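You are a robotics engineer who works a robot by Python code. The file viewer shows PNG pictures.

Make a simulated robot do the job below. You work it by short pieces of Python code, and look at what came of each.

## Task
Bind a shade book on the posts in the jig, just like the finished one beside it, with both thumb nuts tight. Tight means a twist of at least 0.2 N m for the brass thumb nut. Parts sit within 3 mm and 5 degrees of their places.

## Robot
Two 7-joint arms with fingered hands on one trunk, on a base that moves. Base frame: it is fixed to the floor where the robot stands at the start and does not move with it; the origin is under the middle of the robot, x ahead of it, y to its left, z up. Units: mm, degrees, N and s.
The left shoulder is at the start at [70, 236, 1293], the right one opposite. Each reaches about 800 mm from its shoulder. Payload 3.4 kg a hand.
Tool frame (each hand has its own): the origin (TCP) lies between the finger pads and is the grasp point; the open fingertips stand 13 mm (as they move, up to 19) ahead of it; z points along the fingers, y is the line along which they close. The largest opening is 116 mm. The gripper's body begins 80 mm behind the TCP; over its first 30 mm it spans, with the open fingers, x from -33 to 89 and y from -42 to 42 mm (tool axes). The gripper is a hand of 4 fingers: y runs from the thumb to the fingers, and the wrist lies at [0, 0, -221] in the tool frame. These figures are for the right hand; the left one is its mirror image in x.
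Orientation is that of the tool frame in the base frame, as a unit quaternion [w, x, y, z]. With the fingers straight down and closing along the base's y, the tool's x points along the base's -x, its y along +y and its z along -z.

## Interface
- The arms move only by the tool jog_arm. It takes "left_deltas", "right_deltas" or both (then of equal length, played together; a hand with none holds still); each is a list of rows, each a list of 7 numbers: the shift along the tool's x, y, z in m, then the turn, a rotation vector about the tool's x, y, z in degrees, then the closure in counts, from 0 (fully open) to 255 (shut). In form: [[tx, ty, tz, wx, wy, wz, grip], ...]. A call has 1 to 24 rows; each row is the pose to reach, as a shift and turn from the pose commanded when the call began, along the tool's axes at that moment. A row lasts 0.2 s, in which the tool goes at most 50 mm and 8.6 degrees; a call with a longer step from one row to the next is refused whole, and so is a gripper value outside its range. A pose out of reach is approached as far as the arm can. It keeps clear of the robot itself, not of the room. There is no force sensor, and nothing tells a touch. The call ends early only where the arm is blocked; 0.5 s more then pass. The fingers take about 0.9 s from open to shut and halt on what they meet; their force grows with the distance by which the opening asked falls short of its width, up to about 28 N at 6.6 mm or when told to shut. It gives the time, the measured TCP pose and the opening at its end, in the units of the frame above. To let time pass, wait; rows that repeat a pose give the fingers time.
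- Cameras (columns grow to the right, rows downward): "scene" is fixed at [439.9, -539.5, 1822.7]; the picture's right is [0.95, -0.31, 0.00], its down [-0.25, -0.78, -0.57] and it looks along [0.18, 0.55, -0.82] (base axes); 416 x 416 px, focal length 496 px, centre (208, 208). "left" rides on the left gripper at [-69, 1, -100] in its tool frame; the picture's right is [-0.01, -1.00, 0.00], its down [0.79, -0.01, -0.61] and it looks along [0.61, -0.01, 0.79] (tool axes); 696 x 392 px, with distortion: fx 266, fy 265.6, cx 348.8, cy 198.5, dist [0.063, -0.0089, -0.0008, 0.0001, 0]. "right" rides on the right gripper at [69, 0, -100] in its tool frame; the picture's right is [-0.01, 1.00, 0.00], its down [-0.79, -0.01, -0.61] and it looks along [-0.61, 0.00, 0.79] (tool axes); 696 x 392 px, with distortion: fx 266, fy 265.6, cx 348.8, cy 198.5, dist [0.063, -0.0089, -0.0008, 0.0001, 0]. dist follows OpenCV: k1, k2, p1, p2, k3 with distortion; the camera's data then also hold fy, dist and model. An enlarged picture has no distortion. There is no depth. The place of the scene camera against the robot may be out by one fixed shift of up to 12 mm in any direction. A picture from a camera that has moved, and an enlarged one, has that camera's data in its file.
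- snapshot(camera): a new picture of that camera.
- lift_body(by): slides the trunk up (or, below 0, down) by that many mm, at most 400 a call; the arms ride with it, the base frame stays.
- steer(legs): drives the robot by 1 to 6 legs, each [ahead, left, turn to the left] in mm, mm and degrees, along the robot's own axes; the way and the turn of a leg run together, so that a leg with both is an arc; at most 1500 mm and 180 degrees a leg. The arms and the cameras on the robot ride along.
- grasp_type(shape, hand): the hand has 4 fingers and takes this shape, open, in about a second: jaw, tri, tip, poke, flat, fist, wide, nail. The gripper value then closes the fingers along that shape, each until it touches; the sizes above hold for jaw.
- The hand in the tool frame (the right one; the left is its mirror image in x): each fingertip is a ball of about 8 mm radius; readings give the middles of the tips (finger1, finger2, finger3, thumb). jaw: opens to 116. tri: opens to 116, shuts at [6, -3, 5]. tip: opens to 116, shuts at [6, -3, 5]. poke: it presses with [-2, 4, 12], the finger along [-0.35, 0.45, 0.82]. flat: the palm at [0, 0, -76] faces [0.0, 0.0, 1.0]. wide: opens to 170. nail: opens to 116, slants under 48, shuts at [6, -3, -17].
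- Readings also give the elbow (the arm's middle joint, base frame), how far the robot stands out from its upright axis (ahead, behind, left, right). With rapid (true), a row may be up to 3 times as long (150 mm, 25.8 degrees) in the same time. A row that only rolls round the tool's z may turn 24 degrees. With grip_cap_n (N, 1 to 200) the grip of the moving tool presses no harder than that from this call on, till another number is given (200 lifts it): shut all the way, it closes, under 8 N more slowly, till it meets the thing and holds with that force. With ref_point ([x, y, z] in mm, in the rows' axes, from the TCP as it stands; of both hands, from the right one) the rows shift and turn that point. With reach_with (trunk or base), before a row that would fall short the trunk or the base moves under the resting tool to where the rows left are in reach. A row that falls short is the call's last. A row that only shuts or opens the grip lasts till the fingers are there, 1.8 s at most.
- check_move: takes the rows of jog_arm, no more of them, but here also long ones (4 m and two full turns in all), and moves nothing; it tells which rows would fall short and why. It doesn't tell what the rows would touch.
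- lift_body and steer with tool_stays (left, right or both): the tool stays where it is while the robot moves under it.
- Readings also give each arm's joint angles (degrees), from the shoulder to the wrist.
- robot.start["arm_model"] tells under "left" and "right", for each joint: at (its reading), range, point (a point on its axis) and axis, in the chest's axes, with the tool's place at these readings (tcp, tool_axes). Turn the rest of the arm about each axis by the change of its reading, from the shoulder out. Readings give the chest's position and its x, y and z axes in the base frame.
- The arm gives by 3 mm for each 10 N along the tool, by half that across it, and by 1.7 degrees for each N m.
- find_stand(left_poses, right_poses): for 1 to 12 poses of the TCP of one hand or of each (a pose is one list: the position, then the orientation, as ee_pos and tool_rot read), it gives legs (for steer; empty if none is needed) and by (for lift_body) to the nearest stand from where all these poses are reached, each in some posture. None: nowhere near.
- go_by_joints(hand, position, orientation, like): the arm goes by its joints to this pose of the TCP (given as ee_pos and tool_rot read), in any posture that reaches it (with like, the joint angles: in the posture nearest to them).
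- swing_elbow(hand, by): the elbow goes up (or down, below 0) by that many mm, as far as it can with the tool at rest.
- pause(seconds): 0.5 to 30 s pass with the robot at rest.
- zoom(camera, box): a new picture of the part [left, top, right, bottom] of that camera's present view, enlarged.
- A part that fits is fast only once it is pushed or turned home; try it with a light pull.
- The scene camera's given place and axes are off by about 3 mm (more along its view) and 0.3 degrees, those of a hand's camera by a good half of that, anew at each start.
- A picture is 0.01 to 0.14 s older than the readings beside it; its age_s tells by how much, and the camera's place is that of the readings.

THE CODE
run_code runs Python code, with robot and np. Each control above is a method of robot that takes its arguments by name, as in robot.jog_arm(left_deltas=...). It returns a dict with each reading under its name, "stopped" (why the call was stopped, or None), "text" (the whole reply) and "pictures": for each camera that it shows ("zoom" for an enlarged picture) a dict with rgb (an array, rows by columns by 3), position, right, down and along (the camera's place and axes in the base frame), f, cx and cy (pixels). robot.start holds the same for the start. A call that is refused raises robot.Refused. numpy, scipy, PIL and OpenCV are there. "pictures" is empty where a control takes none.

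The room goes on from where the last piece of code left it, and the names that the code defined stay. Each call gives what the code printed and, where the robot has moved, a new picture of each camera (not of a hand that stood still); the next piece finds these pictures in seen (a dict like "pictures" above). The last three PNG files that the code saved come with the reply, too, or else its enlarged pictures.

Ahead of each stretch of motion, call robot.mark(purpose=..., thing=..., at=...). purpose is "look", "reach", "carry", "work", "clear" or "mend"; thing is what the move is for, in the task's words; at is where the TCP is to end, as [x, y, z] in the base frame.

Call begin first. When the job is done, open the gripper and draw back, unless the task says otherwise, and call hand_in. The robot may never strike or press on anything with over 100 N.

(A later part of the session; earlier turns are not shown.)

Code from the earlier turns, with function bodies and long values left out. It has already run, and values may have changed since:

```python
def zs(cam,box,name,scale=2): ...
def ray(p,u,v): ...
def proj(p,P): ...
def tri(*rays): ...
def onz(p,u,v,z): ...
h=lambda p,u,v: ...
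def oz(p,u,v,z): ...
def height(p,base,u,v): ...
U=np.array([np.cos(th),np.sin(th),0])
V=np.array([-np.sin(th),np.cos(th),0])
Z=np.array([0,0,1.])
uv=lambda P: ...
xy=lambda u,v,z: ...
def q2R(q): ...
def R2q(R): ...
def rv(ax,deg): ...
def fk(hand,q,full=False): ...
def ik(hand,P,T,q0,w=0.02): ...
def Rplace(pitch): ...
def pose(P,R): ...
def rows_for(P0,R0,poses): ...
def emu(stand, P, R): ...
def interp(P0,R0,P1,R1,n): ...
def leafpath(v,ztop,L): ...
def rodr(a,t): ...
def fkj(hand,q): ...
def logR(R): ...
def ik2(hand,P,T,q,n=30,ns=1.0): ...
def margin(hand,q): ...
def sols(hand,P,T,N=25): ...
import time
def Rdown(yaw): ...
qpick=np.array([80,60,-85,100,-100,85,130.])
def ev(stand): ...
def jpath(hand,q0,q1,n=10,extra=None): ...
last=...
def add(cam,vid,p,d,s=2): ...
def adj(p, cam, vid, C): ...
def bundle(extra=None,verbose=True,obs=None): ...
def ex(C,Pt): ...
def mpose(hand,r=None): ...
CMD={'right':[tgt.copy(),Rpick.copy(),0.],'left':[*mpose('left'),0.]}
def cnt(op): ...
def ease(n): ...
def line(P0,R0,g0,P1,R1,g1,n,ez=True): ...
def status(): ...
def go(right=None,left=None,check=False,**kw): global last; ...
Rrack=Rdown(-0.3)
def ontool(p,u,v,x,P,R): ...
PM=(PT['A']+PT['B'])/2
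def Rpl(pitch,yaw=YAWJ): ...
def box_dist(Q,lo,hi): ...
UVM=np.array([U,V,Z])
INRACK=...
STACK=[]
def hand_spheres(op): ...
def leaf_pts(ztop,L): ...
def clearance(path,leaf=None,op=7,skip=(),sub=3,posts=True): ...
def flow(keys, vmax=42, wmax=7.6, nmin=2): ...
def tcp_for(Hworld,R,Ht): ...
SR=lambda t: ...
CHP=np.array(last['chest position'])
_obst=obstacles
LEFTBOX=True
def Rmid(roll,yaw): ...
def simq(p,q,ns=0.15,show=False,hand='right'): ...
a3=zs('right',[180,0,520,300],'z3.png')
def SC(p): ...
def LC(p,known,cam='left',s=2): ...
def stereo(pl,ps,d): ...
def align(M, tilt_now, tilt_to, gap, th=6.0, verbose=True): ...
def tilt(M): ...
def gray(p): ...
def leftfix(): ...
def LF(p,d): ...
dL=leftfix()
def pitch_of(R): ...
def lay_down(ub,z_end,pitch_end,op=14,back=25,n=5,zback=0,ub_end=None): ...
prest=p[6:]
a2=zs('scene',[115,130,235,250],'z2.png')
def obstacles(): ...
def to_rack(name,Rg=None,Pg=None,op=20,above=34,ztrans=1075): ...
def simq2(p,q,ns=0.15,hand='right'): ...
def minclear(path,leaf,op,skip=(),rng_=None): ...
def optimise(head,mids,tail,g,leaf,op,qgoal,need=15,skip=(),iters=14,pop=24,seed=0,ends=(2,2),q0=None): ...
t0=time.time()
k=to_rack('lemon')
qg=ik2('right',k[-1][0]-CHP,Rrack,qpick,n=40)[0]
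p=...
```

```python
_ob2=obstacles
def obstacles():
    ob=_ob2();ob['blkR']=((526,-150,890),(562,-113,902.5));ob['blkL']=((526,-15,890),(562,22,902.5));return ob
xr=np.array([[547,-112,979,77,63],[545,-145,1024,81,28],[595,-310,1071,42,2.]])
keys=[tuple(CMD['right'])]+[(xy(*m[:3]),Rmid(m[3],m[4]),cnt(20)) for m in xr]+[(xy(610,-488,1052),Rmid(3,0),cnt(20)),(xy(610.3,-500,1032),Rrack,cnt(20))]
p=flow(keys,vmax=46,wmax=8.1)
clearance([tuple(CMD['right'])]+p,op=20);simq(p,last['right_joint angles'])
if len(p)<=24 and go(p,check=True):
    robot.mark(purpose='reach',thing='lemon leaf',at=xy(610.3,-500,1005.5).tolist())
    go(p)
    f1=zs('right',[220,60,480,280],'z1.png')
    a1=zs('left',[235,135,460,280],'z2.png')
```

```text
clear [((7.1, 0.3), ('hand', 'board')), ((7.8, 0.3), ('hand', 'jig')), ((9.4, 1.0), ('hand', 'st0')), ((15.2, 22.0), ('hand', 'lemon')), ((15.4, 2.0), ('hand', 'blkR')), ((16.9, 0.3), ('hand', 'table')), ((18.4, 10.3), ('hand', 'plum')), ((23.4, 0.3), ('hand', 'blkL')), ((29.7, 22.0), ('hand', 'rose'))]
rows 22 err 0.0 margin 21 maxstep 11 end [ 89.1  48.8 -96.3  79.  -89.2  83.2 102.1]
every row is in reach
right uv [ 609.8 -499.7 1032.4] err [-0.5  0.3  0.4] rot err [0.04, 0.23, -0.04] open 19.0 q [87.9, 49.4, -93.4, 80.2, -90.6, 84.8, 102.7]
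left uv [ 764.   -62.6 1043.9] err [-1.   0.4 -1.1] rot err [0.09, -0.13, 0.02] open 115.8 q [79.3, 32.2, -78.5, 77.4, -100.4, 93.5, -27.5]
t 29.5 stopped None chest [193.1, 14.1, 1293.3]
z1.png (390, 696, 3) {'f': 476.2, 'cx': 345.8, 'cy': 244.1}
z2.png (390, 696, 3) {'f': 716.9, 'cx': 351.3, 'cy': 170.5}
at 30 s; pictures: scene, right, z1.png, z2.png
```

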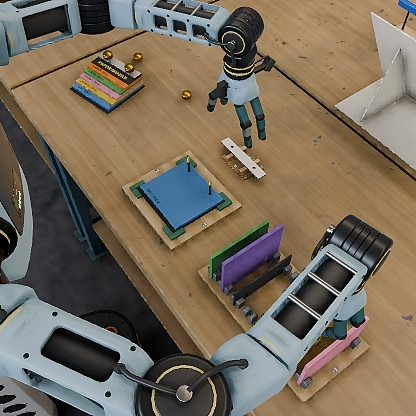

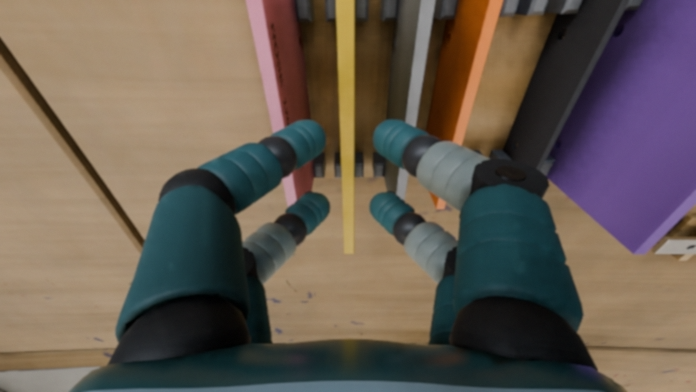

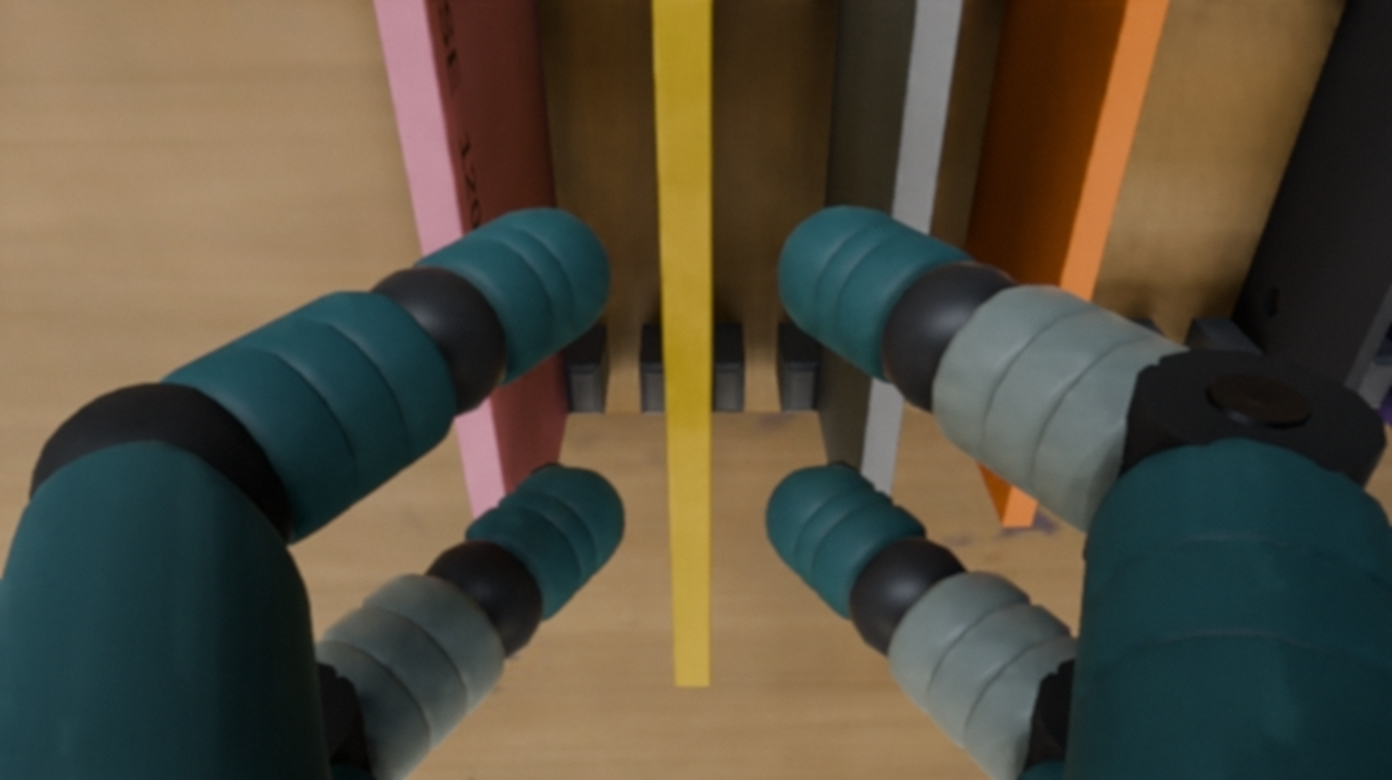

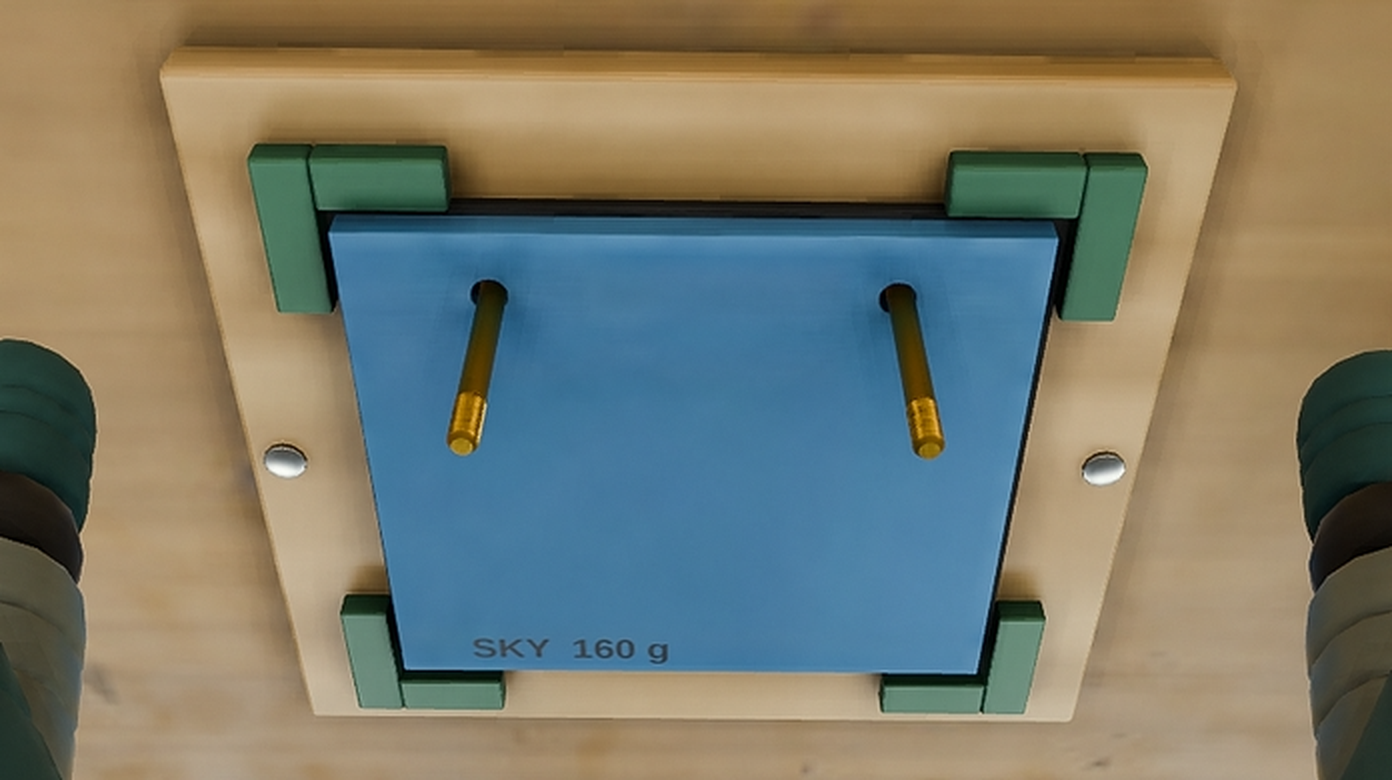

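```python
def pinch(name,dz=0,du=0,dv=0):
    v,zt,t=INRACK[name];Pc,Rc,g=CMD['right']
    p=line(Pc,Rc,g,xy(610.3+du,v+dv,zt-4.5+dz),Rc,g,3);p+=[(p[-1][0],Rc,255)]
    robot.mark(purpose='reach',thing=name+' leaf',at=p[-1][0].tolist())
    go(p);print(last['right_fingertips'])
pinch('lemon',dv=-0.6)
def plan_carry(name,L,sag,tilt_to,gap,lift,mids,depth=4.7,**kw):
    v,zt,t=INRACK[name];Pc,Rc,g=CMD['right']
    zh=L-15-depth;Ht=np.array([-1.3,7.1-(L-15)*np.sin(np.radians(sag)),zh])
    Re=rv(U,-1.45)@Rpl(tilt_to-sag,yaw=0.1);Pe=tcp_for(PM+Z*(gap+6)+U*0.7,Re,Ht);print('end',uv(Pe))
    leaf=leaf_pts(-depth,L);keep=INRACK.pop(name)
    try:
        qg=ik2('right',Pe-CHP,Re,[3,12,-80,100,-80,-62,88],n=20)[0]
        p,x=optimise([(Pc,Rc,255),(Pc+Z*lift,Rc,255)],mids,[(Pe,Re,255)],255,leaf,7,qg,skip=('rackbase','table'),ends=(1,2),**kw)
        clearance([tuple(CMD['right'])]+p,leaf,skip=('rackbase',))
    finally: INRACK[name]=keep
    go(p[:24],check=True);simq(p,last['right_joint angles'],show=True)
    return p,x
p,xc=plan_carry('lemon',115,5,8.5,11,70,[(610,-480,1115,6,0),(604,-300,1110,42,4),(578,-110,1040,78,24),(562,-62,1005,87,62)],need=18)
```

```text
right uv [ 610.6 -500.  1005.9] err [0.3 0.6 0.6] rot err [0.04, 0.23, -0.04] open 3.4 q [85.1, 48.4, -94.2, 78.6, -91.8, 81.6, 102.2]
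left uv [ 764.2  -62.7 1043.8] err [-0.8  0.3 -1.2] rot err [0.09, -0.13, 0.02] open 115.8 q [79.3, 32.2, -78.5, 77.5, -100.4, 93.5, -27.5]
t 31.8 stopped None chest [193.5, 14.0, 1293.3]
[[19.2, 7.5, 3.8], [-18.9, 8.6, 4.2], [-19.4, -8.1, 4.0], [19.3, -7.6, 3.4]]
end [566.8 -62.2 976.4]
cost 100.7 [[597.0, -485.0, 1116.0, 11.0, 3.0], [586.0, -328.0, 1124.0, 51.0, 12.0], [581.0, -126.0, 1049.0, 77.0, 24.0], [574.0, -47.0, 1018.0, 89.0, 58.0]]
clear [((14.3, 23.0), ('leaf', 'postA')), ((16.5, 23.0), ('leaf', 'postB')), ((18.9, 2.7), ('leaf', 'slate')), ((19.2, 0.3), ('hand', 'rose')), ((20.8, 0.3), ('leaf', 'table')), ((22.1, 17.0), ('leaf', 'lefthand')), ((25.2, 7.0), ('leaf', 'plum')), ((26.1, 23.0), ('hand', 'st0'))]
every row is in reach
[ 610.3 -500.6 1030.1] [ 87.   48.9 -93.5  78.9 -90.8  84.1 102. ] 0.0 [ 309.  -533.5 1283.1]
[ 610.3 -500.6 1075.1] [ 91.4  49.3 -92.   79.6 -88.9  89.4 102.1] 0.0 [ 307.5 -534.6 1299.3]
[ 600.8 -492.  1108.4] [ 93.2  51.7 -89.   79.7 -82.1  92.6 101.6] 0.0 [ 296.8 -539.8 1306.7]
[ 595.  -477.5 1117.2] [ 92.1  53.7 -86.8  79.6 -75.4  92.3 101.8] 0.0 [ 288.5 -543.8 1303.9]
[ 592.  -455.4 1119.9] [ 90.   55.4 -84.9  80.8 -69.1  90.2 103.1] 0.0 [ 281.1 -547.1 1298. ]
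[ 589.9 -427.6 1121.8] [ 87.4  57.2 -83.2  83.6 -63.   86.6 104.9] 0.0 [ 272.9 -550.2 1290.9]
[ 588.2 -395.  1123.1] [ 84.2  59.  -81.7  87.7 -57.3  81.3 106.9] 0.0 [ 264.2 -553.  1282.7]
[ 586.7 -358.1 1123.8] [ 80.4  60.7 -80.5  92.9 -52.2  74.2 108.5] 0.0 [ 255.7 -555.1 1273.7]
[ 585.2 -316.6 1123.3] [ 76.2  61.9 -79.6  99.  -47.9  65.2 109.7] 0.0 [ 248.4 -556.2 1263.7]
[ 584.  -272.9 1112.7] [ 71.3  61.4 -79.6 104.4 -45.5  55.1 109.2] 0.0 [ 247.4 -554.5 1250.2]
[ 583.2 -230.9 1096.6] [ 66.   59.2 -80.2 108.  -44.3  45.3 107.3] 0.0 [ 252.  -549.7 1233.1]
[ 582.4 -189.8 1078.1] [ 60.3  55.7 -80.8 110.1 -43.8  35.8 104.2] 0.0 [ 259.5 -541.2 1211.5]
[ 581.4 -149.1 1058.9] [ 53.8  51.1 -81.  111.1 -43.6  26.3  99.9] 0.0 [ 266.6 -527.9 1184.5]
[ 579.8 -110.8 1043.5] [ 46.1  46.5 -80.8 112.8 -44.9  14.1  95.6] 0.0 [ 266.8 -510.7 1153.7]
[ 578.3  -85.3 1036.1] [ 39.5  42.8 -80.8 114.9 -47.6   1.6  92.7] 0.0 [ 261.7 -494.3 1128.4]
[ 577.   -66.7 1030.7] [ 32.3  38.5 -80.  115.8 -51.4  -9.3  90. ] 0.0 [ 252.6 -473.4 1102.2]
[ 575.6  -53.7 1025.4] [ 24.4  33.6 -78.2 115.3 -57.2 -18.2  88.2] 0.0 [ 237.7 -447.3 1075.9]
[ 574.1  -47.6 1018.7] [ 16.9  28.8 -76.5 113.6 -65.  -25.8  88.5] 0.0 [ 219.7 -419.5 1054.8]
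[ 572.4  -47.7 1009.7] [ 11.3  24.5 -76.1 111.1 -71.8 -33.5  89.3] 0.0 [ 205.  -394.3 1041.1]
[570.7 -49.1 999.7] [  7.2  19.9 -76.3 107.8 -76.4 -41.6  88.8] 0.0 [ 195.  -368.9 1031.4]
[568.9 -53.1 989.1] [  3.9  15.4 -76.2 104.  -79.8 -49.3  87.9] 0.0 [ 187.3 -343.7 1025. ]
[567.4 -58.8 980.3] [  1.6  11.8 -75.9 100.8 -82.  -55.   87.2] 0.0 [ 182.6 -324.7 1021.9]
[566.8 -62.2 976.4] [  0.7  10.4 -75.6  99.4 -82.7 -57.4  86.9] 0.0 [ 181.  -316.8 1021.1]
rows 23 err 0.0 margin 22 maxstep 12 end [  0.7  10.4 -75.6  99.4 -82.7 -57.4  86.9]
at 32 s; pictures: scene, right
```

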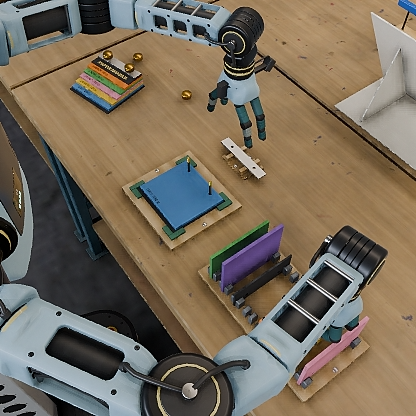

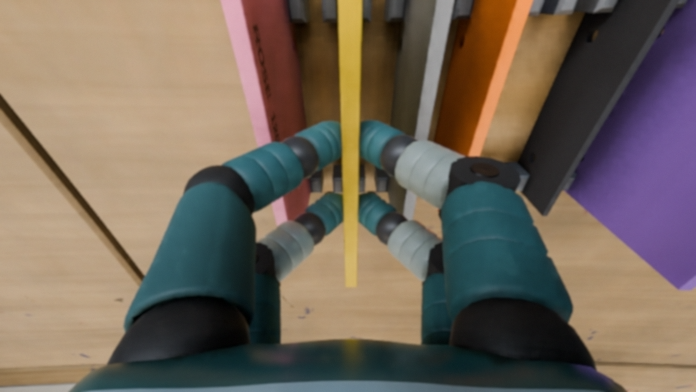

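```python
def look():
    global a1,a2,a3,dL
    dL=leftfix()
    a1=zs('left',[255,170,445,345],'z1.png')
    a2=zs('scene',[135,125,235,225],'z2.png')
robot.mark(purpose='carry',thing='lemon leaf',at=p[-1][0].tolist())
go(p);INRACK.pop('lemon');print(last['right_fingertips'])
look()
```

```text
right uv [567.2 -61.1 975.7] err [ 0.5  1.1 -0.7] rot err [0.04, 0.27, 0.13] open 3.4 q [2.4, 10.7, -77.2, 99.9, -81.0, -58.8, 86.4]
left uv [ 765.1  -61.2 1042.8] err [ 0.1  1.8 -2.2] rot err [-0.02, -0.11, 0.02] open 115.8 q [79.2, 32.0, -78.5, 76.9, -100.4, 93.4, -27.8]
t 37.4 stopped None chest [191.4, 15.7, 1293.8]
[[19.2, 7.5, 3.8], [-18.9, 7.7, 3.5], [-19.4, -8.1, 4.0], [19.3, -7.6, 3.4]]
left fix 12 [0.45, 0.13, 0.78, 0.05, -0.0, 0.02] rms px 0.22
z1.png (390, 696, 3) {'f': 599.3, 'cx': 345.2, 'cy': 64.1}
z2.png (416, 416, 3) {'f': 2064.1, 'cx': 303.7, 'cy': 345.3}
at 37 s; pictures: scene, right, z1.png, z2.png
```

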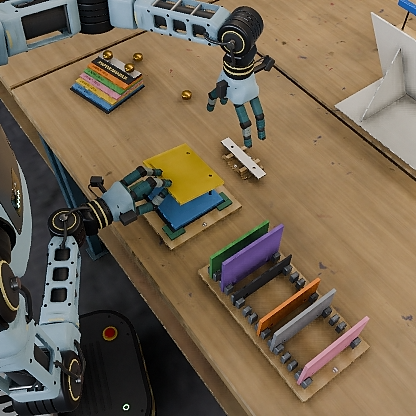

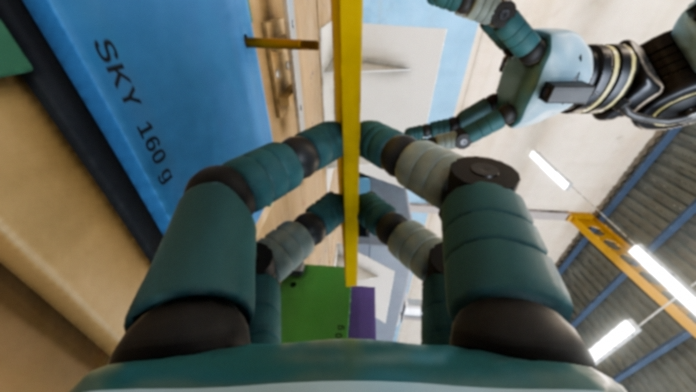

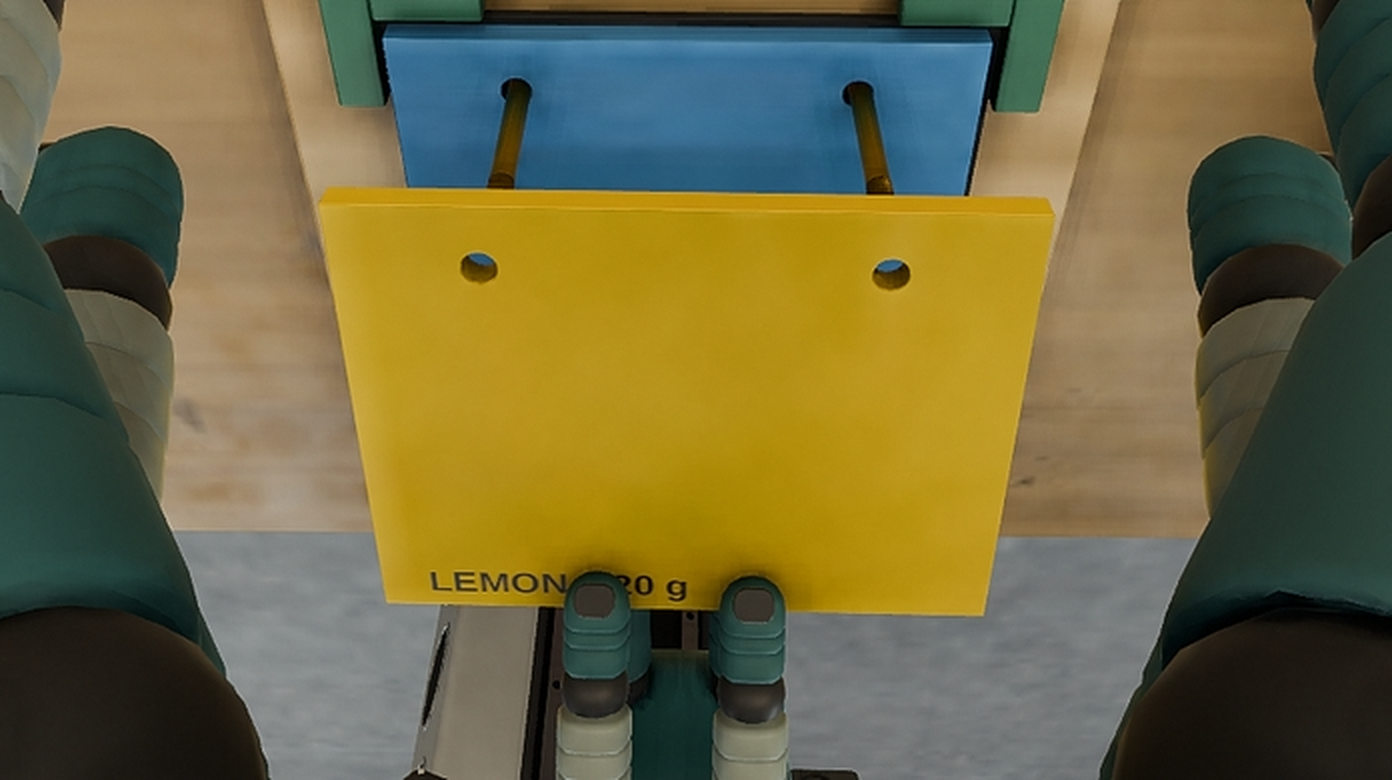

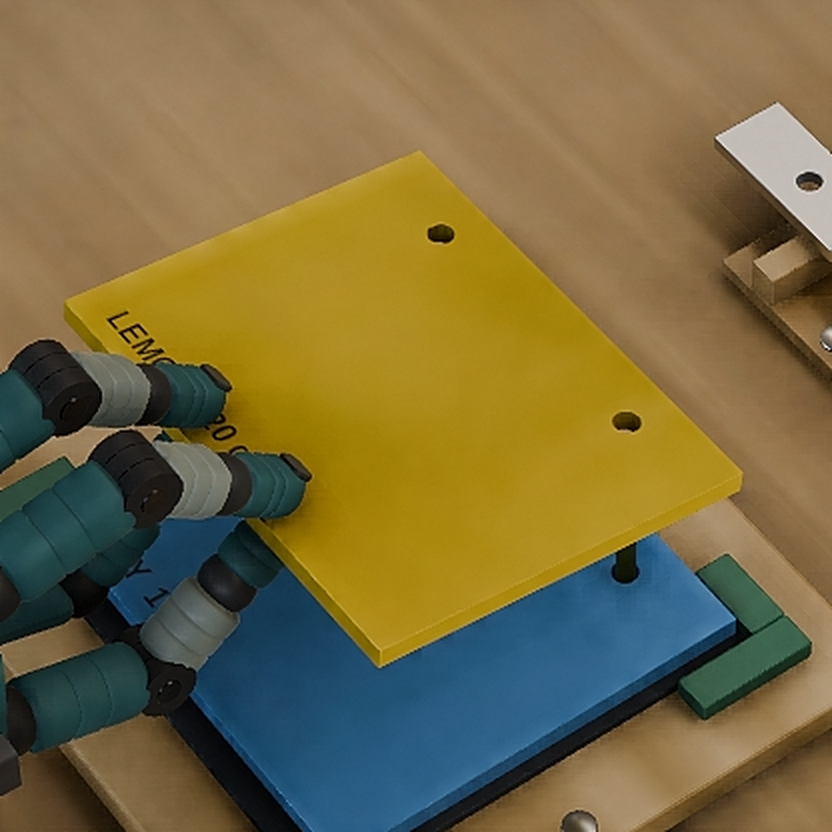

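```python
M=stereo(LF(a1,dL),SC(a2),{'hA':((479,267),(441,233.5)),'hB':((891,274),(627,421.5)),'cFL':((320,204),(420,151)),'cFR':((1054,214),(742,474)),'cNL':((387,603),(64,303)),'cNR':((984,616),(381,652)),'blueFR':((992,43),(735,621))})
print(tilt(M))
Pn,Rn=align(M,tilt(M),8.5,4)
```

```text
hA [662.  -20.6 967.8] [0.2, 0.2] tool [40.2 -0.6 95.2]
hB [ 662.6 -104.2  969.5] [0.1, 0.1] tool [-43.3  -0.9  95.5]
cFL [676.2   9.8 964.9] [0.1, 0.1] tool [ 70.6  -1.8 109.6]
cFR [ 677.1 -134.8  967.5] [0.2, 0.2] tool [-73.9  -2.8 110. ]
cNL [561.8   9.5 981.2] [0.1, 0.1] tool [70.4  6.9 -5.6]
cNR [ 562.9 -135.8  984.5] [0.0, 0.0] tool [-74.9   6.7  -5. ]
blueFR [ 676.  -135.5  904.4] [0.1, 0.1] tool [-73.1 -65.8 113. ]
8.285125864636955
holes off (u,v,z) [0.6 1.1 6.8] turn [1.2, -0.0, -0.57] tcp shift [-0.6 -0.3 -6.4]
at 37 s; pictures: none, as the robot has not moved
```

```python
STACK[0]=(131,898.5,904.6)
def thread(name,Pn,Rn,downs,run=True):
    Pc,Rc,g=CMD['right']
    p=line(Pc,Rc,255,Pn,Rn,255,2,ez=False)+[(Pn-Z*d,Rn,255) for d in downs]
    clearance([tuple(CMD['right'])]+p)
    if run:
        robot.mark(purpose='carry',thing=name,at=p[-1][0].tolist())
        go(p)
        globals()['a1']=zs('left',[265,160,435,280],'z1.png')
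        globals()['a2']=zs('scene',[115,130,235,250],'z2.png')
    return p
p=thread('lemon leaf',Pn,Rn,(2.5,6,11,16))
```

```text
clear [((7.9, 6.0), ('hand', 'st0')), ((8.5, 6.0), ('hand', 'board')), ((12.6, 6.0), ('hand', 'jig')), ((21.3, 6.0), ('hand', 'blkL')), ((24.3, 6.0), ('hand', 'blkR')), ((24.4, 6.0), ('hand', 'table'))]
right uv [564.9 -62.2 954.6] err [-1.3  0.3  0.6] rot err [0.02, -0.08, 0.15] open 3.4 q [2.6, 10.3, -77.8, 95.2, -83.8, -59.2, 92.8]
left uv [ 765.2  -61.1 1042.7] err [ 0.2  1.9 -2.3] rot err [-0.02, -0.11, 0.02] open 115.8 q [79.2, 32.0, -78.5, 77.0, -100.4, 93.4, -27.8]
t 39.5 stopped None chest [191.5, 16.0, 1293.8]
z1.png (390, 696, 3) {'f': 865.8, 'cx': 344.1, 'cy': 125.1}
z2.png (416, 416, 3) {'f': 1720.1, 'cx': 322.4, 'cy': 270.4}
at 40 s; pictures: scene, right, z1.png, z2.png
```

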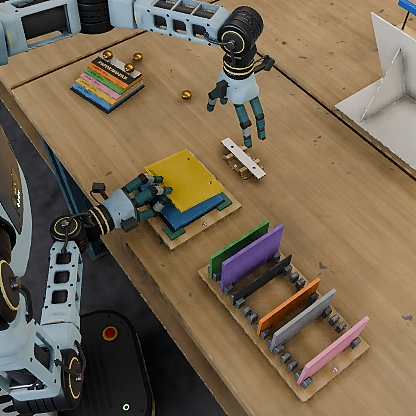

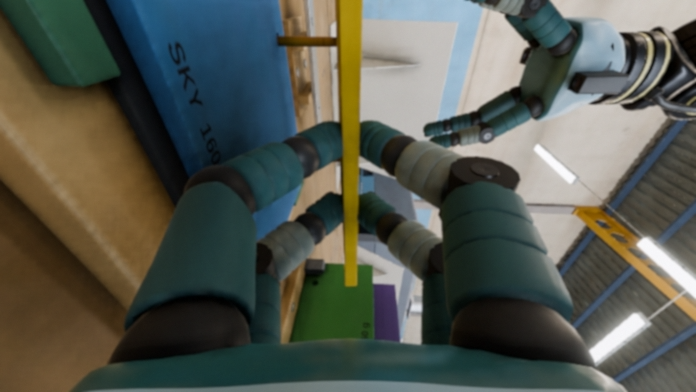

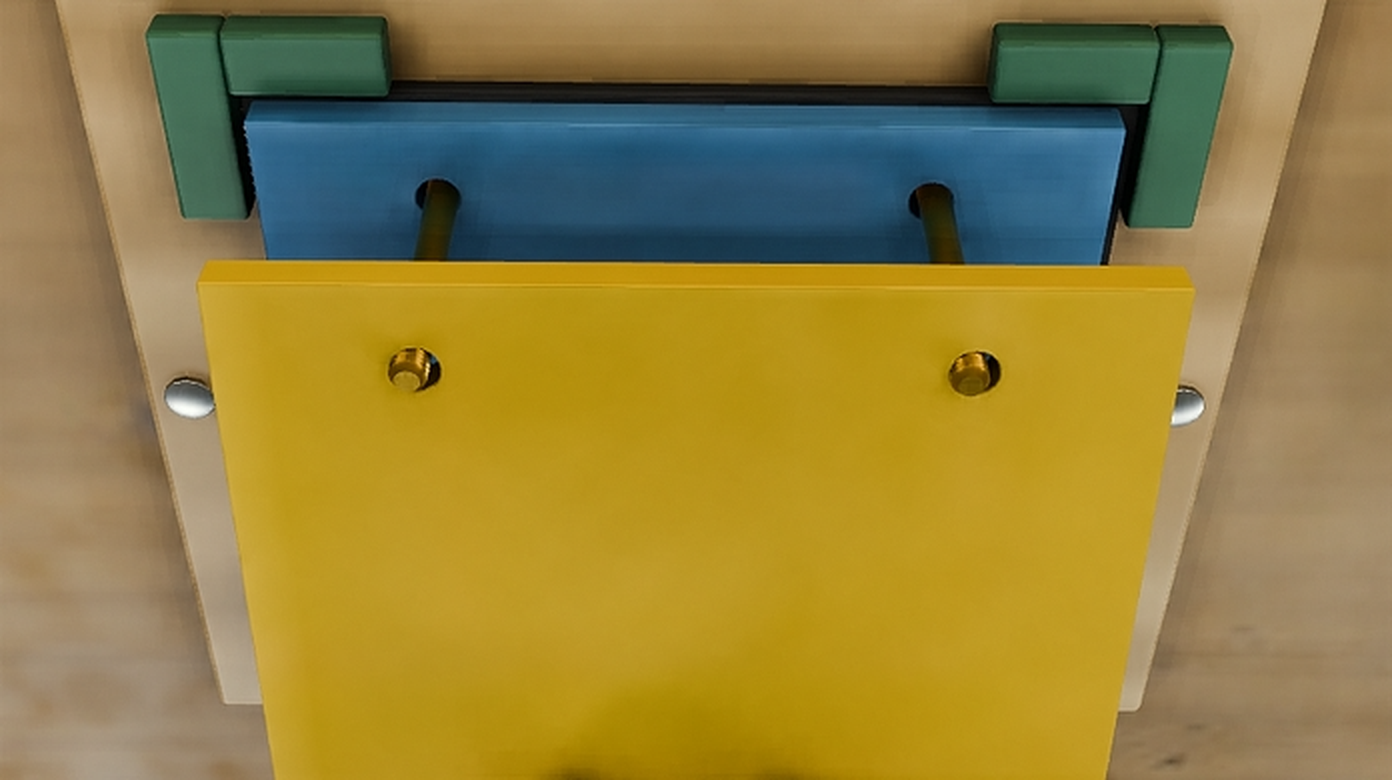

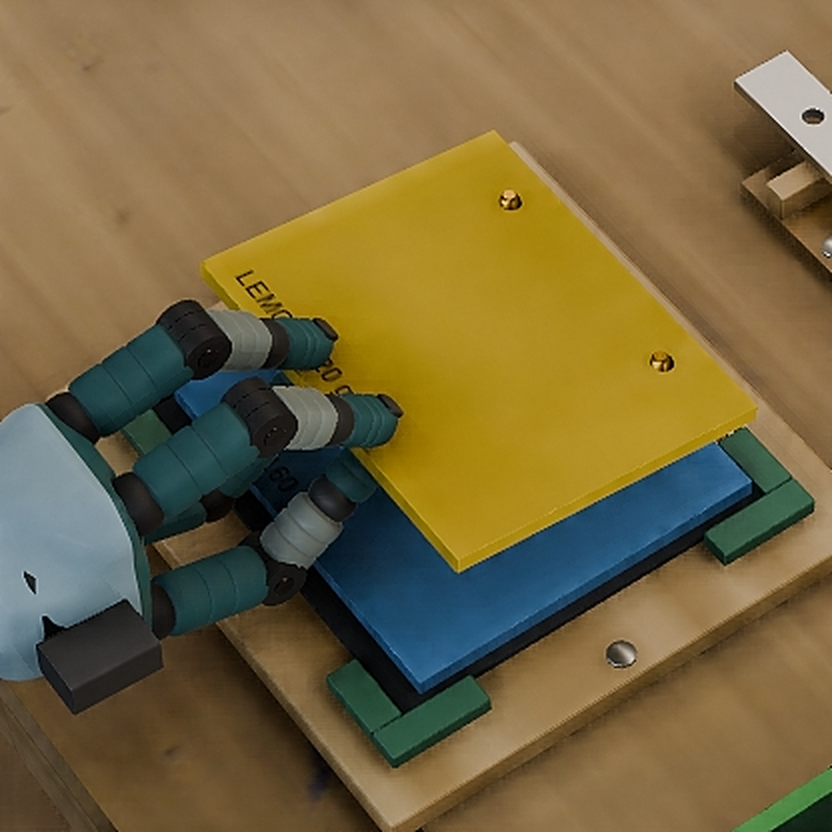

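```python
p=lay_down(None,918,33)
clearance([tuple(CMD['right'])]+p,op=14)
robot.mark(purpose='carry',thing='lemon leaf',at=p[5][0].tolist())
go(p[:6]);prest=p[6:]
a1=zs('left',[235,135,460,280],'z1.png')
```

```text
ball from [569.2 -62.6 940.8]
clear [((2.9, 6.0), ('hand', 'st0')), ((6.8, 0.3), ('hand', 'board')), ((10.6, 0.3), ('hand', 'jig')), ((20.4, 0.3), ('hand', 'blkL')), ((22.4, 0.3), ('hand', 'table')), ((23.4, 0.3), ('hand', 'blkR'))]
right uv [572.3 -61.8 932.2] err [-1.7  0.8 -0.6] rot err [0.19, -0.16, 0.15] open 11.7 q [0.2, 4.7, -67.5, 106.4, -42.7, -65.1, 55.3]
left uv [ 765.1  -61.1 1042.8] err [ 0.1  1.9 -2.2] rot err [-0.02, -0.11, 0.02] open 115.8 q [79.3, 32.0, -78.5, 77.0, -100.4, 93.4, -27.8]
t 41.3 stopped None chest [191.4, 15.8, 1293.3]
z1.png (390, 696, 3) {'f': 716.9, 'cx': 351.3, 'cy': 170.5}
at 41 s; pictures: scene, right, z1.png
```

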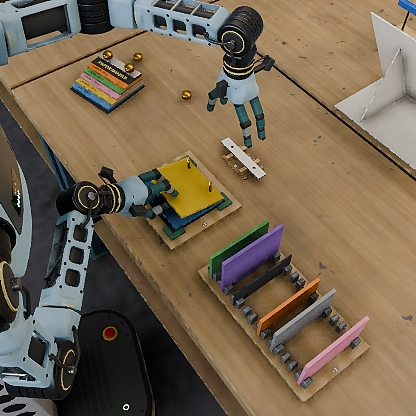

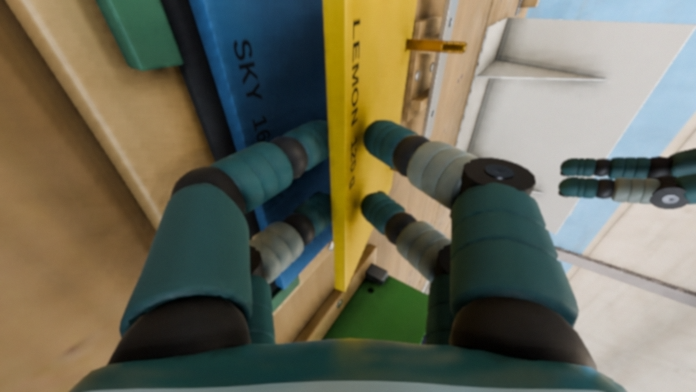

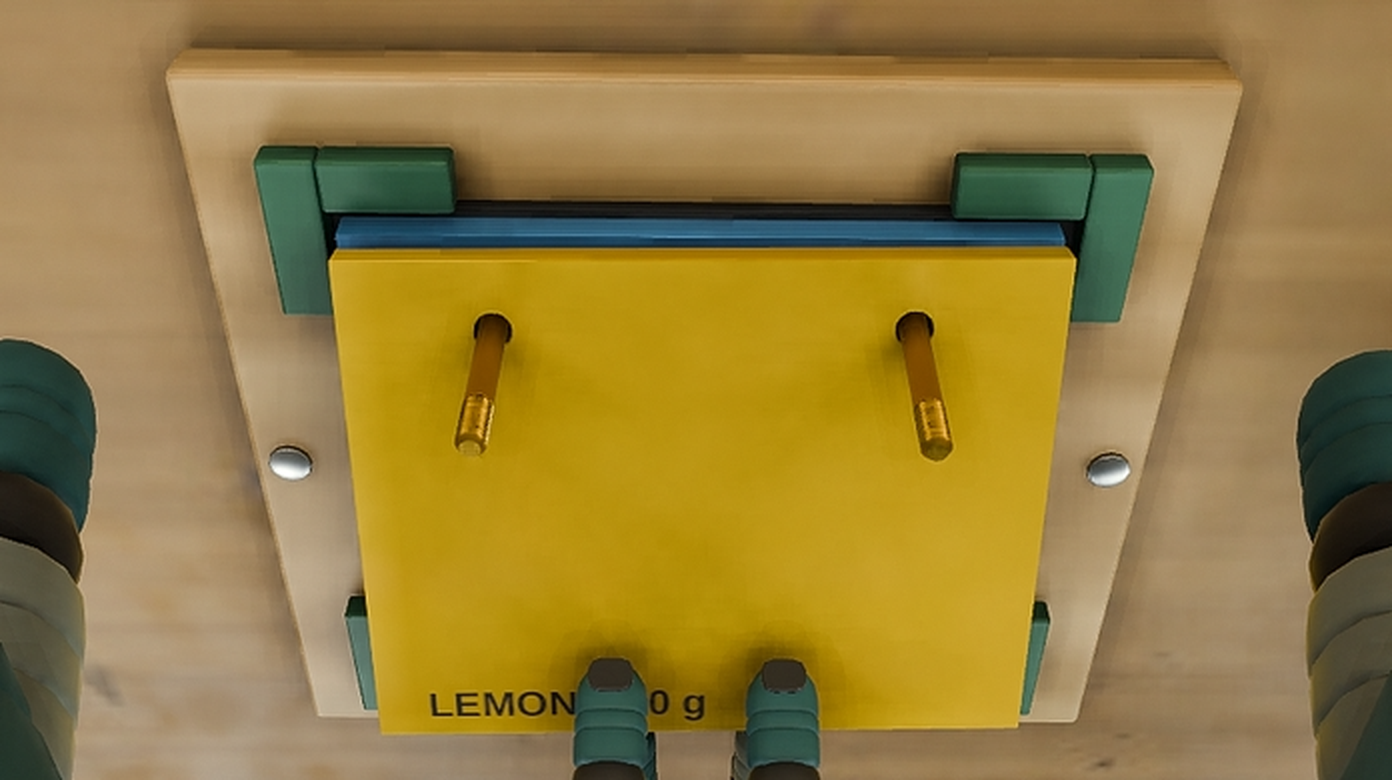

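```python
STACK.append((115,904.6,910.8))
robot.mark(purpose='clear',thing='lemon leaf',at=prest[-1][0].tolist())
go(prest)
def plan_return(name,mids,tail=None,op=20,**kw):
    v,zt,t=INRACK[name]
    tail=tail or [(xy(610,v+10,zt+42),Rmid(3,0),cnt(op)),(xy(610.3,v,zt+22),Rrack,cnt(op))]
    qg=ik2('right',tail[-1][0]-CHP,tail[-1][1],qpick,n=40)[0]
    p,x=optimise([tuple(CMD['right'])],mids,tail,cnt(op),None,op,qg,ends=(2,2),**kw)
    clearance([tuple(CMD['right'])]+p,op=op)
    ok=go(p[:24],check=True) and len(p)<=24;simq(p,last['right_joint angles'],show=True)
    return p,x,ok
p,xr,ok=plan_return('rose',[[558,-112,985,77,63],[552,-150,1028,81,28],[595,-330,1068,42,2.]],need=18)
```

```text
right uv [548.3 -62.7 931.5] err [-0.7 -0.1 -1.3] rot err [0.27, -0.17, 0.01] open 14.7 q [-2.9, 7.2, -69.3, 109.6, -45.7, -65.9, 56.6]
left uv [ 765.1  -61.2 1042.8] err [ 0.1  1.8 -2.2] rot err [-0.02, -0.11, 0.02] open 115.8 q [79.3, 31.9, -78.5, 76.9, -100.4, 93.4, -27.8]
t 42.6 stopped None chest [191.3, 15.7, 1293.3]
cost 93.9 [[583.0, -165.0, 993.0, 80.0, 62.0], [565.0, -189.0, 1064.0, 84.0, 25.0], [588.0, -324.0, 1073.0, 50.0, 7.0]]
clear [((4.8, 0.3), ('hand', 'st0')), ((7.0, 1.0), ('hand', 'st1')), ((9.5, 0.3), ('hand', 'board')), ((9.5, 1.3), ('hand', 'blkR')), ((11.4, 0.3), ('hand', 'jig')), ((15.1, 22.0), ('hand', 'rose')), ((21.4, 9.3), ('hand', 'plum')), ((22.2, 0.3), ('hand', 'table')), ((22.7, 6.7), ('hand', 'fern')), ((27.6, 0.3), ('hand', 'blkL'))]
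every row is in reach
[555.3 -77.7 938.9] [ -1.6  11.9 -68.5 112.1 -44.6 -61.3  57.2] 0.0 [ 171.1 -322.5 1021.7]
[ 565.7 -104.5  950.8] [  0.7  21.  -66.6 116.2 -43.  -51.5  59.5] 0.0 [ 168.6 -366.8 1030.4]
[ 574.5 -129.4  963.6] [  2.9  29.5 -64.2 118.7 -42.2 -40.5  63.2] 0.0 [ 166.2 -406.7 1045.1]
[ 580.7 -150.5  977.6] [  4.7  36.7 -61.2 119.7 -42.3 -28.6  67.5] 0.0 [ 163.7 -439.1 1062.7]
[ 583.1 -164.7  992.7] [  6.7  42.5 -58.3 119.9 -41.7 -16.8  70.8] 0.0 [ 163.4 -463.7 1080.3]
[ 581.  -171.4 1009.2] [ 10.6  47.6 -57.4 120.  -38.7  -6.6  72.5] 0.0 [ 168.7 -485.2 1099.1]
[ 576.6 -175.3 1026.1] [ 15.9  51.8 -58.2 119.5 -35.5   3.3  74.3] 0.0 [ 177.2 -503.2 1118.3]
[ 571.3 -178.5 1042.3] [ 21.9  54.8 -59.7 117.9 -33.3  13.4  76.8] 0.0 [ 187.4 -516.2 1135.5]
[ 566.5 -182.9 1056.6] [ 27.8  56.1 -61.  115.  -32.3  24.2  79.7] 0.0 [ 198.8 -524.1 1148.4]
[ 565.  -194.2 1064.9] [ 33.9  56.  -62.3 109.8 -32.2  36.   82.7] 0.0 [ 213.2 -528.4 1158.3]
[ 569.  -219.  1068.3] [ 42.7  57.1 -65.4 105.4 -36.   45.2  89.1] 0.0 [ 227.5 -536.2 1178. ]
[ 574.1 -245.9 1070.3] [ 50.3  57.6 -67.8 101.6 -41.   52.9  94.9] 0.0 [ 238.9 -541.4 1195.8]
[ 579.3 -273.7 1071.6] [ 56.9  57.3 -69.7  97.8 -46.1  60.2  99.3] 0.0 [ 249.8 -543.9 1210.7]
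[ 584.5 -302.8 1072.5] [ 62.7  56.5 -71.4  93.8 -51.2  67.3 102.1] 0.0 [ 260.5 -544.7 1223.8]
[ 589.1 -334.5 1072.6] [ 67.7  55.5 -72.9  89.9 -56.4  73.8 103.2] 0.0 [ 269.9 -544.5 1235.7]
[ 593.7 -369.  1071.1] [ 72.   54.4 -74.5  85.8 -61.7  79.5 102.6] 0.0 [ 278.4 -543.5 1246.4]
[ 598.2 -404.5 1068. ] [ 75.6  53.2 -76.4  81.8 -67.5  83.9 100.9] 0.0 [ 286.4 -541.8 1255.7]
[ 602.4 -440.2 1062.9] [ 78.7  51.9 -78.7  78.2 -73.6  86.9  98.6] 0.0 [ 293.4 -539.7 1263.4]
[ 606.1 -475.2 1055.6] [ 81.   50.8 -81.2  75.2 -79.9  88.3  96.2] 0.0 [ 299.2 -537.5 1269.2]
[ 608.9 -508.5 1045.2] [ 82.5  49.9 -84.   73.1 -86.5  88.1  94.6] 0.0 [ 303.7 -535.6 1272.5]
[ 610.1 -532.  1030.7] [ 82.7  49.3 -86.6  72.3 -92.   86.5  94.4] 0.0 [ 306.1 -534.3 1271.7]
[ 610.3 -538.  1016. ] [ 81.8  49.  -87.8  71.9 -93.8  84.6  94.8] 0.0 [ 307.1 -533.3 1267.8]
rows 22 err 0.0 margin 24 maxstep 12 end [ 81.8  49.  -87.8  71.9 -93.8  84.6  94.8]
at 43 s; pictures: scene, right
```

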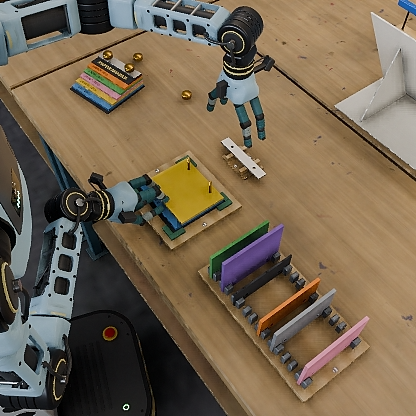

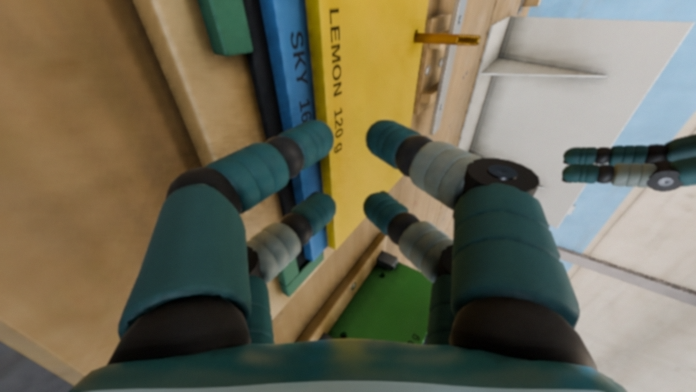

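```python
def fixed_return(name,tail=None,op=20,mids=None):
    v,zt,t=INRACK[name];u0,v0,z0=uv(CMD['right'][0])
    tail=tail or [(xy(610,v+10,zt+42),Rmid(3,0),cnt(op)),(xy(610.3,v,zt+22),Rrack,cnt(op))]
    mids=mids or [[u0+8,-112,z0+54,77,63],[max(u0,555),-152,1036,81,28],[593,-320,1071,45,3.]]
    p=flow([tuple(CMD['right'])]+[(xy(*m[:3]),Rmid(m[3],m[4]),cnt(op)) for m in mids]+tail,vmax=46,wmax=8.1)
    clearance([tuple(CMD['right'])]+p,op=op);Q=simq(p,last['right_joint angles'])
    return p,(len(p)<=24 and go(p,check=True) and min(margin('right',q) for q in Q)>10)
p,ok=fixed_return('rose')
if ok:
    robot.mark(purpose='reach',thing='rose leaf',at=xy(610.3,-538,989.5).tolist())
    go(p)
```

```text
clear [((5.1, 0.3), ('hand', 'st0')), ((9.8, 0.3), ('hand', 'board')), ((10.9, 0.7), ('hand', 'st1')), ((11.8, 0.3), ('hand', 'jig')), ((15.1, 22.0), ('hand', 'rose')), ((17.3, 2.0), ('hand', 'blkR')), ((20.0, 10.0), ('hand', 'plum')), ((22.4, 0.3), ('hand', 'table')), ((25.0, 0.3), ('hand', 'blkL'))]
rows 22 err 0.0 margin 21 maxstep 11 end [  93.3   48.  -106.3   71.9  -83.4   77.7   94.7]
every row is in reach
right uv [ 610.1 -538.  1014.9] err [-0.2  0.  -1.1] rot err [0.0, -0.0, 0.09] open 19.1 q [91.8, 48.6, -103.4, 72.5, -85.2, 78.7, 94.9]
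left uv [ 762.6  -64.3 1043.6] err [-2.4 -1.3 -1.4] rot err [0.09, -0.13, 0.02] open 115.8 q [79.1, 32.2, -78.5, 77.4, -100.5, 93.3, -27.5]
t 48.3 stopped None chest [192.1, 15.1, 1295.5]
at 48 s; pictures: scene, right
```

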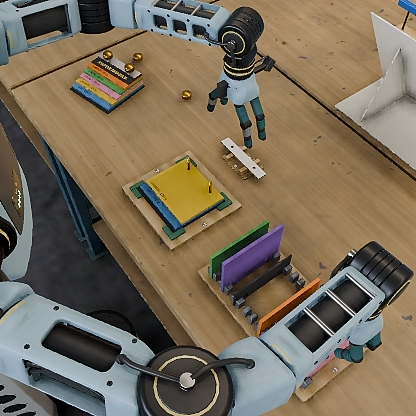

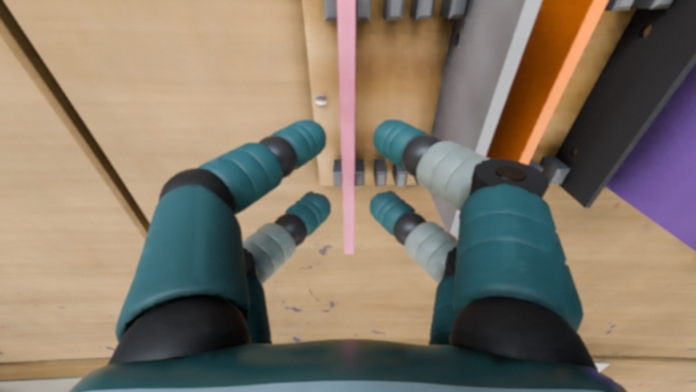

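```python
pinch('rose',dv=-0.3,dz=0.3)
def plan_carry(name,L,sag,tilt_to,gap,lift,mids,depth=5.0,roll=-0.3,opt=True,head=None,th=6,**kw):
    v,zt,t=INRACK[name];Pc,Rc,g=CMD['right']
    zh=L-15-depth+0.5;Ht=np.array([-1.5,3.8+th/2-(L-15)*np.sin(np.radians(sag)),zh])
    Re=rv(U,roll)@Rpl(tilt_to-sag,yaw=-0.2);Pe=tcp_for(PM+Z*(gap+th)+U*0.7,Re,Ht);print('end',uv(Pe))
    leaf=leaf_pts(-depth,L);keep=INRACK.pop(name)
    head=head or [(Pc,Rc,255),(Pc+Z*lift,Rc,255)]
    try:
        qg=ik2('right',Pe-CHP,Re,[3,12,-80,100,-80,-62,88],n=20)[0]
        if opt: p,x=optimise(head,mids,[(Pe,Re,255)],255,leaf,7,qg,skip=('rackbase','table'),ends=(1,2),**kw)
        else: x=mids;p=flow(head+[(xy(*m[:3]),Rmid(m[3],m[4]),255) for m in mids]+[(Pe,Re,255)],vmax=46,wmax=8.1)
        clearance([tuple(CMD['right'])]+p,leaf,skip=('rackbase',))
    finally: INRACK[name]=keep
    go(p[:24],check=True);simq(p,last['right_joint angles'],show=True)
    return p,x
p,xc=plan_carry('rose',99,3.3,9,10,55,[(606,-515,1085,8,1),(592,-335,1112,48,9),(585,-126,1045,77,24),(584,-55,1012,87,58)],opt=False)
```

```text
right uv [ 609.4 -537.8  988.7] err [-0.9  0.5 -1.1] rot err [0.11, -0.02, 0.2] open 2.0 q [89.0, 47.9, -103.9, 71.5, -85.9, 75.8, 94.7]
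left uv [ 762.7  -64.3 1043.6] err [-2.3 -1.3 -1.4] rot err [0.09, -0.13, 0.02] open 115.8 q [79.1, 32.2, -78.5, 77.4, -100.5, 93.3, -27.5]
t 50.7 stopped None chest [192.3, 15.1, 1295.5]
[[19.2, 9.0, 5.0], [-18.9, 7.7, 4.2], [-19.4, -8.2, 3.9], [19.0, -8.1, 3.9]]
end [582.5 -61.7 973.9]
clear [((10.4, 22.0), ('leaf', 'postA')), ((11.4, 22.0), ('leaf', 'postB')), ((20.7, 22.0), ('hand', 'st1')), ((21.7, 0.3), ('leaf', 'table')), ((23.4, 3.3), ('leaf', 'slate')), ((23.4, 22.0), ('hand', 'st0')), ((26.5, 6.7), ('leaf', 'plum')), ((27.9, 16.0), ('leaf', 'lefthand')), ((29.0, 22.0), ('hand', 'board'))]
every row is in reach
[ 610.3 -538.3 1015. ] [  91.2   48.4 -103.1   71.8  -85.3   78.8   94.7] 0.0 [ 310.9 -532.8 1293. ]
[ 609.5 -534.5 1060.3] [  95.4   49.5 -101.2   73.   -83.1   84.3   94.8] 0.0 [ 305.9 -535.1 1308.5]
[ 605.4 -510.5 1086.9] [ 96.2  50.8 -98.   73.4 -76.   87.4  94.6] 0.0 [ 300.1 -537.9 1312.4]
[ 602.1 -480.9 1096.4] [ 94.9  52.2 -95.4  75.  -69.4  87.4  96. ] 0.0 [ 294.5 -540.8 1309. ]
[ 599.2 -448.1 1103.3] [ 93.   53.8 -93.2  77.9 -63.1  85.7  98.2] 0.0 [ 288.  -544.  1303.6]
[ 596.5 -412.2 1108.2] [ 90.5  55.5 -91.1  82.  -57.1  82.2 100.8] 0.0 [ 280.6 -547.2 1296.3]
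[ 594.  -373.1 1111.1] [ 87.3  57.2 -89.4  87.1 -51.6  76.6 103.1] 0.0 [ 273.  -550.1 1287.5]
[ 591.8 -330.1 1111.9] [ 83.4  58.5 -88.   93.1 -46.8  68.8 104.9] 0.0 [ 266.3 -552.  1277.1]
[ 589.9 -285.  1104.7] [ 78.6  58.7 -87.3  99.  -43.3  59.1 105. ] 0.0 [ 263.5 -551.7 1263.7]
[ 588.3 -241.1 1091.5] [ 73.   57.5 -87.1 103.5 -40.8  48.9 103.3] 0.0 [ 265.2 -548.5 1246.7]
[ 586.9 -198.1 1075.5] [ 66.6  54.8 -86.7 106.7 -38.8  38.7 100. ] 0.0 [ 270.2 -541.6 1225. ]
[ 585.7 -155.8 1057.8] [ 59.   50.9 -85.7 108.6 -37.2  28.2  95.1] 0.0 [ 275.4 -529.9 1196.9]
[ 584.9 -116.9 1041.4] [ 50.1  46.6 -84.  110.8 -37.1  15.8  89.8] 0.0 [ 274.8 -513.6 1163.8]
[ 584.6  -91.8 1032.7] [ 42.   43.  -82.  113.2 -38.8   3.6  85.7] 0.0 [ 267.3 -497.1 1134.9]
[ 584.4  -73.6 1026.3] [ 32.7  38.7 -78.6 114.4 -42.4  -6.6  82. ] 0.0 [ 253.6 -474.9 1103.9]
[ 584.2  -61.  1020.2] [ 22.5  33.4 -74.3 114.2 -48.9 -14.5  79.7] 0.0 [ 232.8 -445.4 1073.3]
[ 584.   -55.1 1013.1] [ 12.8  27.8 -70.2 112.8 -58.1 -20.3  79.9] 0.0 [ 207.5 -411.7 1049.1]
[ 583.7  -55.1 1004.2] [  5.4  22.6 -67.7 110.5 -67.7 -26.1  82. ] 0.0 [ 186.1 -380.1 1034.5]
[583.4 -55.7 994.9] [  0.9  17.5 -67.5 107.4 -74.7 -33.5  83.3] 0.0 [ 174.3 -351.4 1026.4]
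[583.  -57.5 985.2] [ -2.1  12.4 -67.8 103.6 -79.6 -41.4  83.7] 0.0 [ 168.2 -323.9 1021.9]
[582.6 -60.2 977.4] [ -3.9   8.2 -68.  100.1 -82.5 -47.6  83.8] 0.0 [ 166.2 -302.2 1020.4]
[582.5 -61.7 973.9] [ -4.5   6.4 -68.   98.4 -83.5 -50.3  83.9] 0.0 [ 166.4 -293.2 1020.2]
rows 22 err 0.0 margin 28 maxstep 12 end [ -4.5   6.4 -68.   98.4 -83.5 -50.3  83.9]
at 51 s; pictures: scene, right
```

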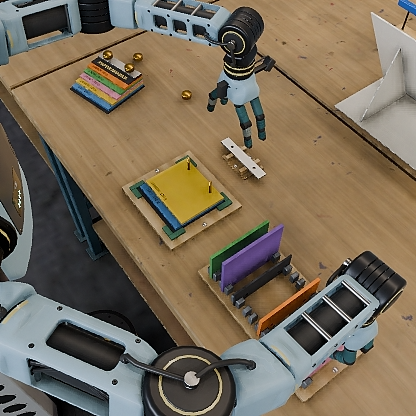

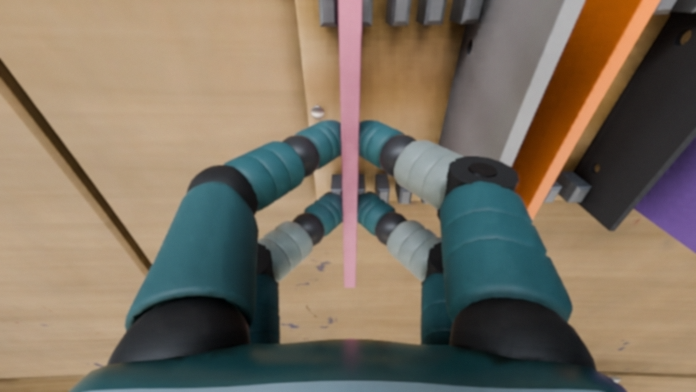

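```python
robot.mark(purpose='carry',thing='rose leaf',at=p[-1][0].tolist())
go(p);INRACK.pop('rose');print(last['right_fingertips'])
look()
```

```text
right uv [581.3 -61.2 972.9] err [-1.2  0.5 -1. ] rot err [0.03, -0.2, 0.14] open 2.1 q [-4.5, 6.5, -68.1, 98.8, -83.7, -50.1, 83.7]
left uv [ 764.6  -62.8 1043.7] err [-0.4  0.2 -1.3] rot err [-0.02, -0.11, 0.02] open 115.8 q [79.3, 32.0, -78.5, 76.9, -100.4, 93.5, -27.8]
t 56.2 stopped None chest [191.2, 16.1, 1291.8]
[[19.2, 9.0, 5.0], [-18.9, 7.7, 4.2], [-19.4, -8.2, 3.9], [17.7, -8.1, 4.0]]
left fix 12 [0.26, 0.64, -0.11, 0.07, -0.04, -0.06] rms px 0.18
z1.png (390, 696, 3) {'f': 599.3, 'cx': 345.2, 'cy': 64.1}
z2.png (416, 416, 3) {'f': 2064.1, 'cx': 303.7, 'cy': 345.3}
at 56 s; pictures: scene, right, z1.png, z2.png
```

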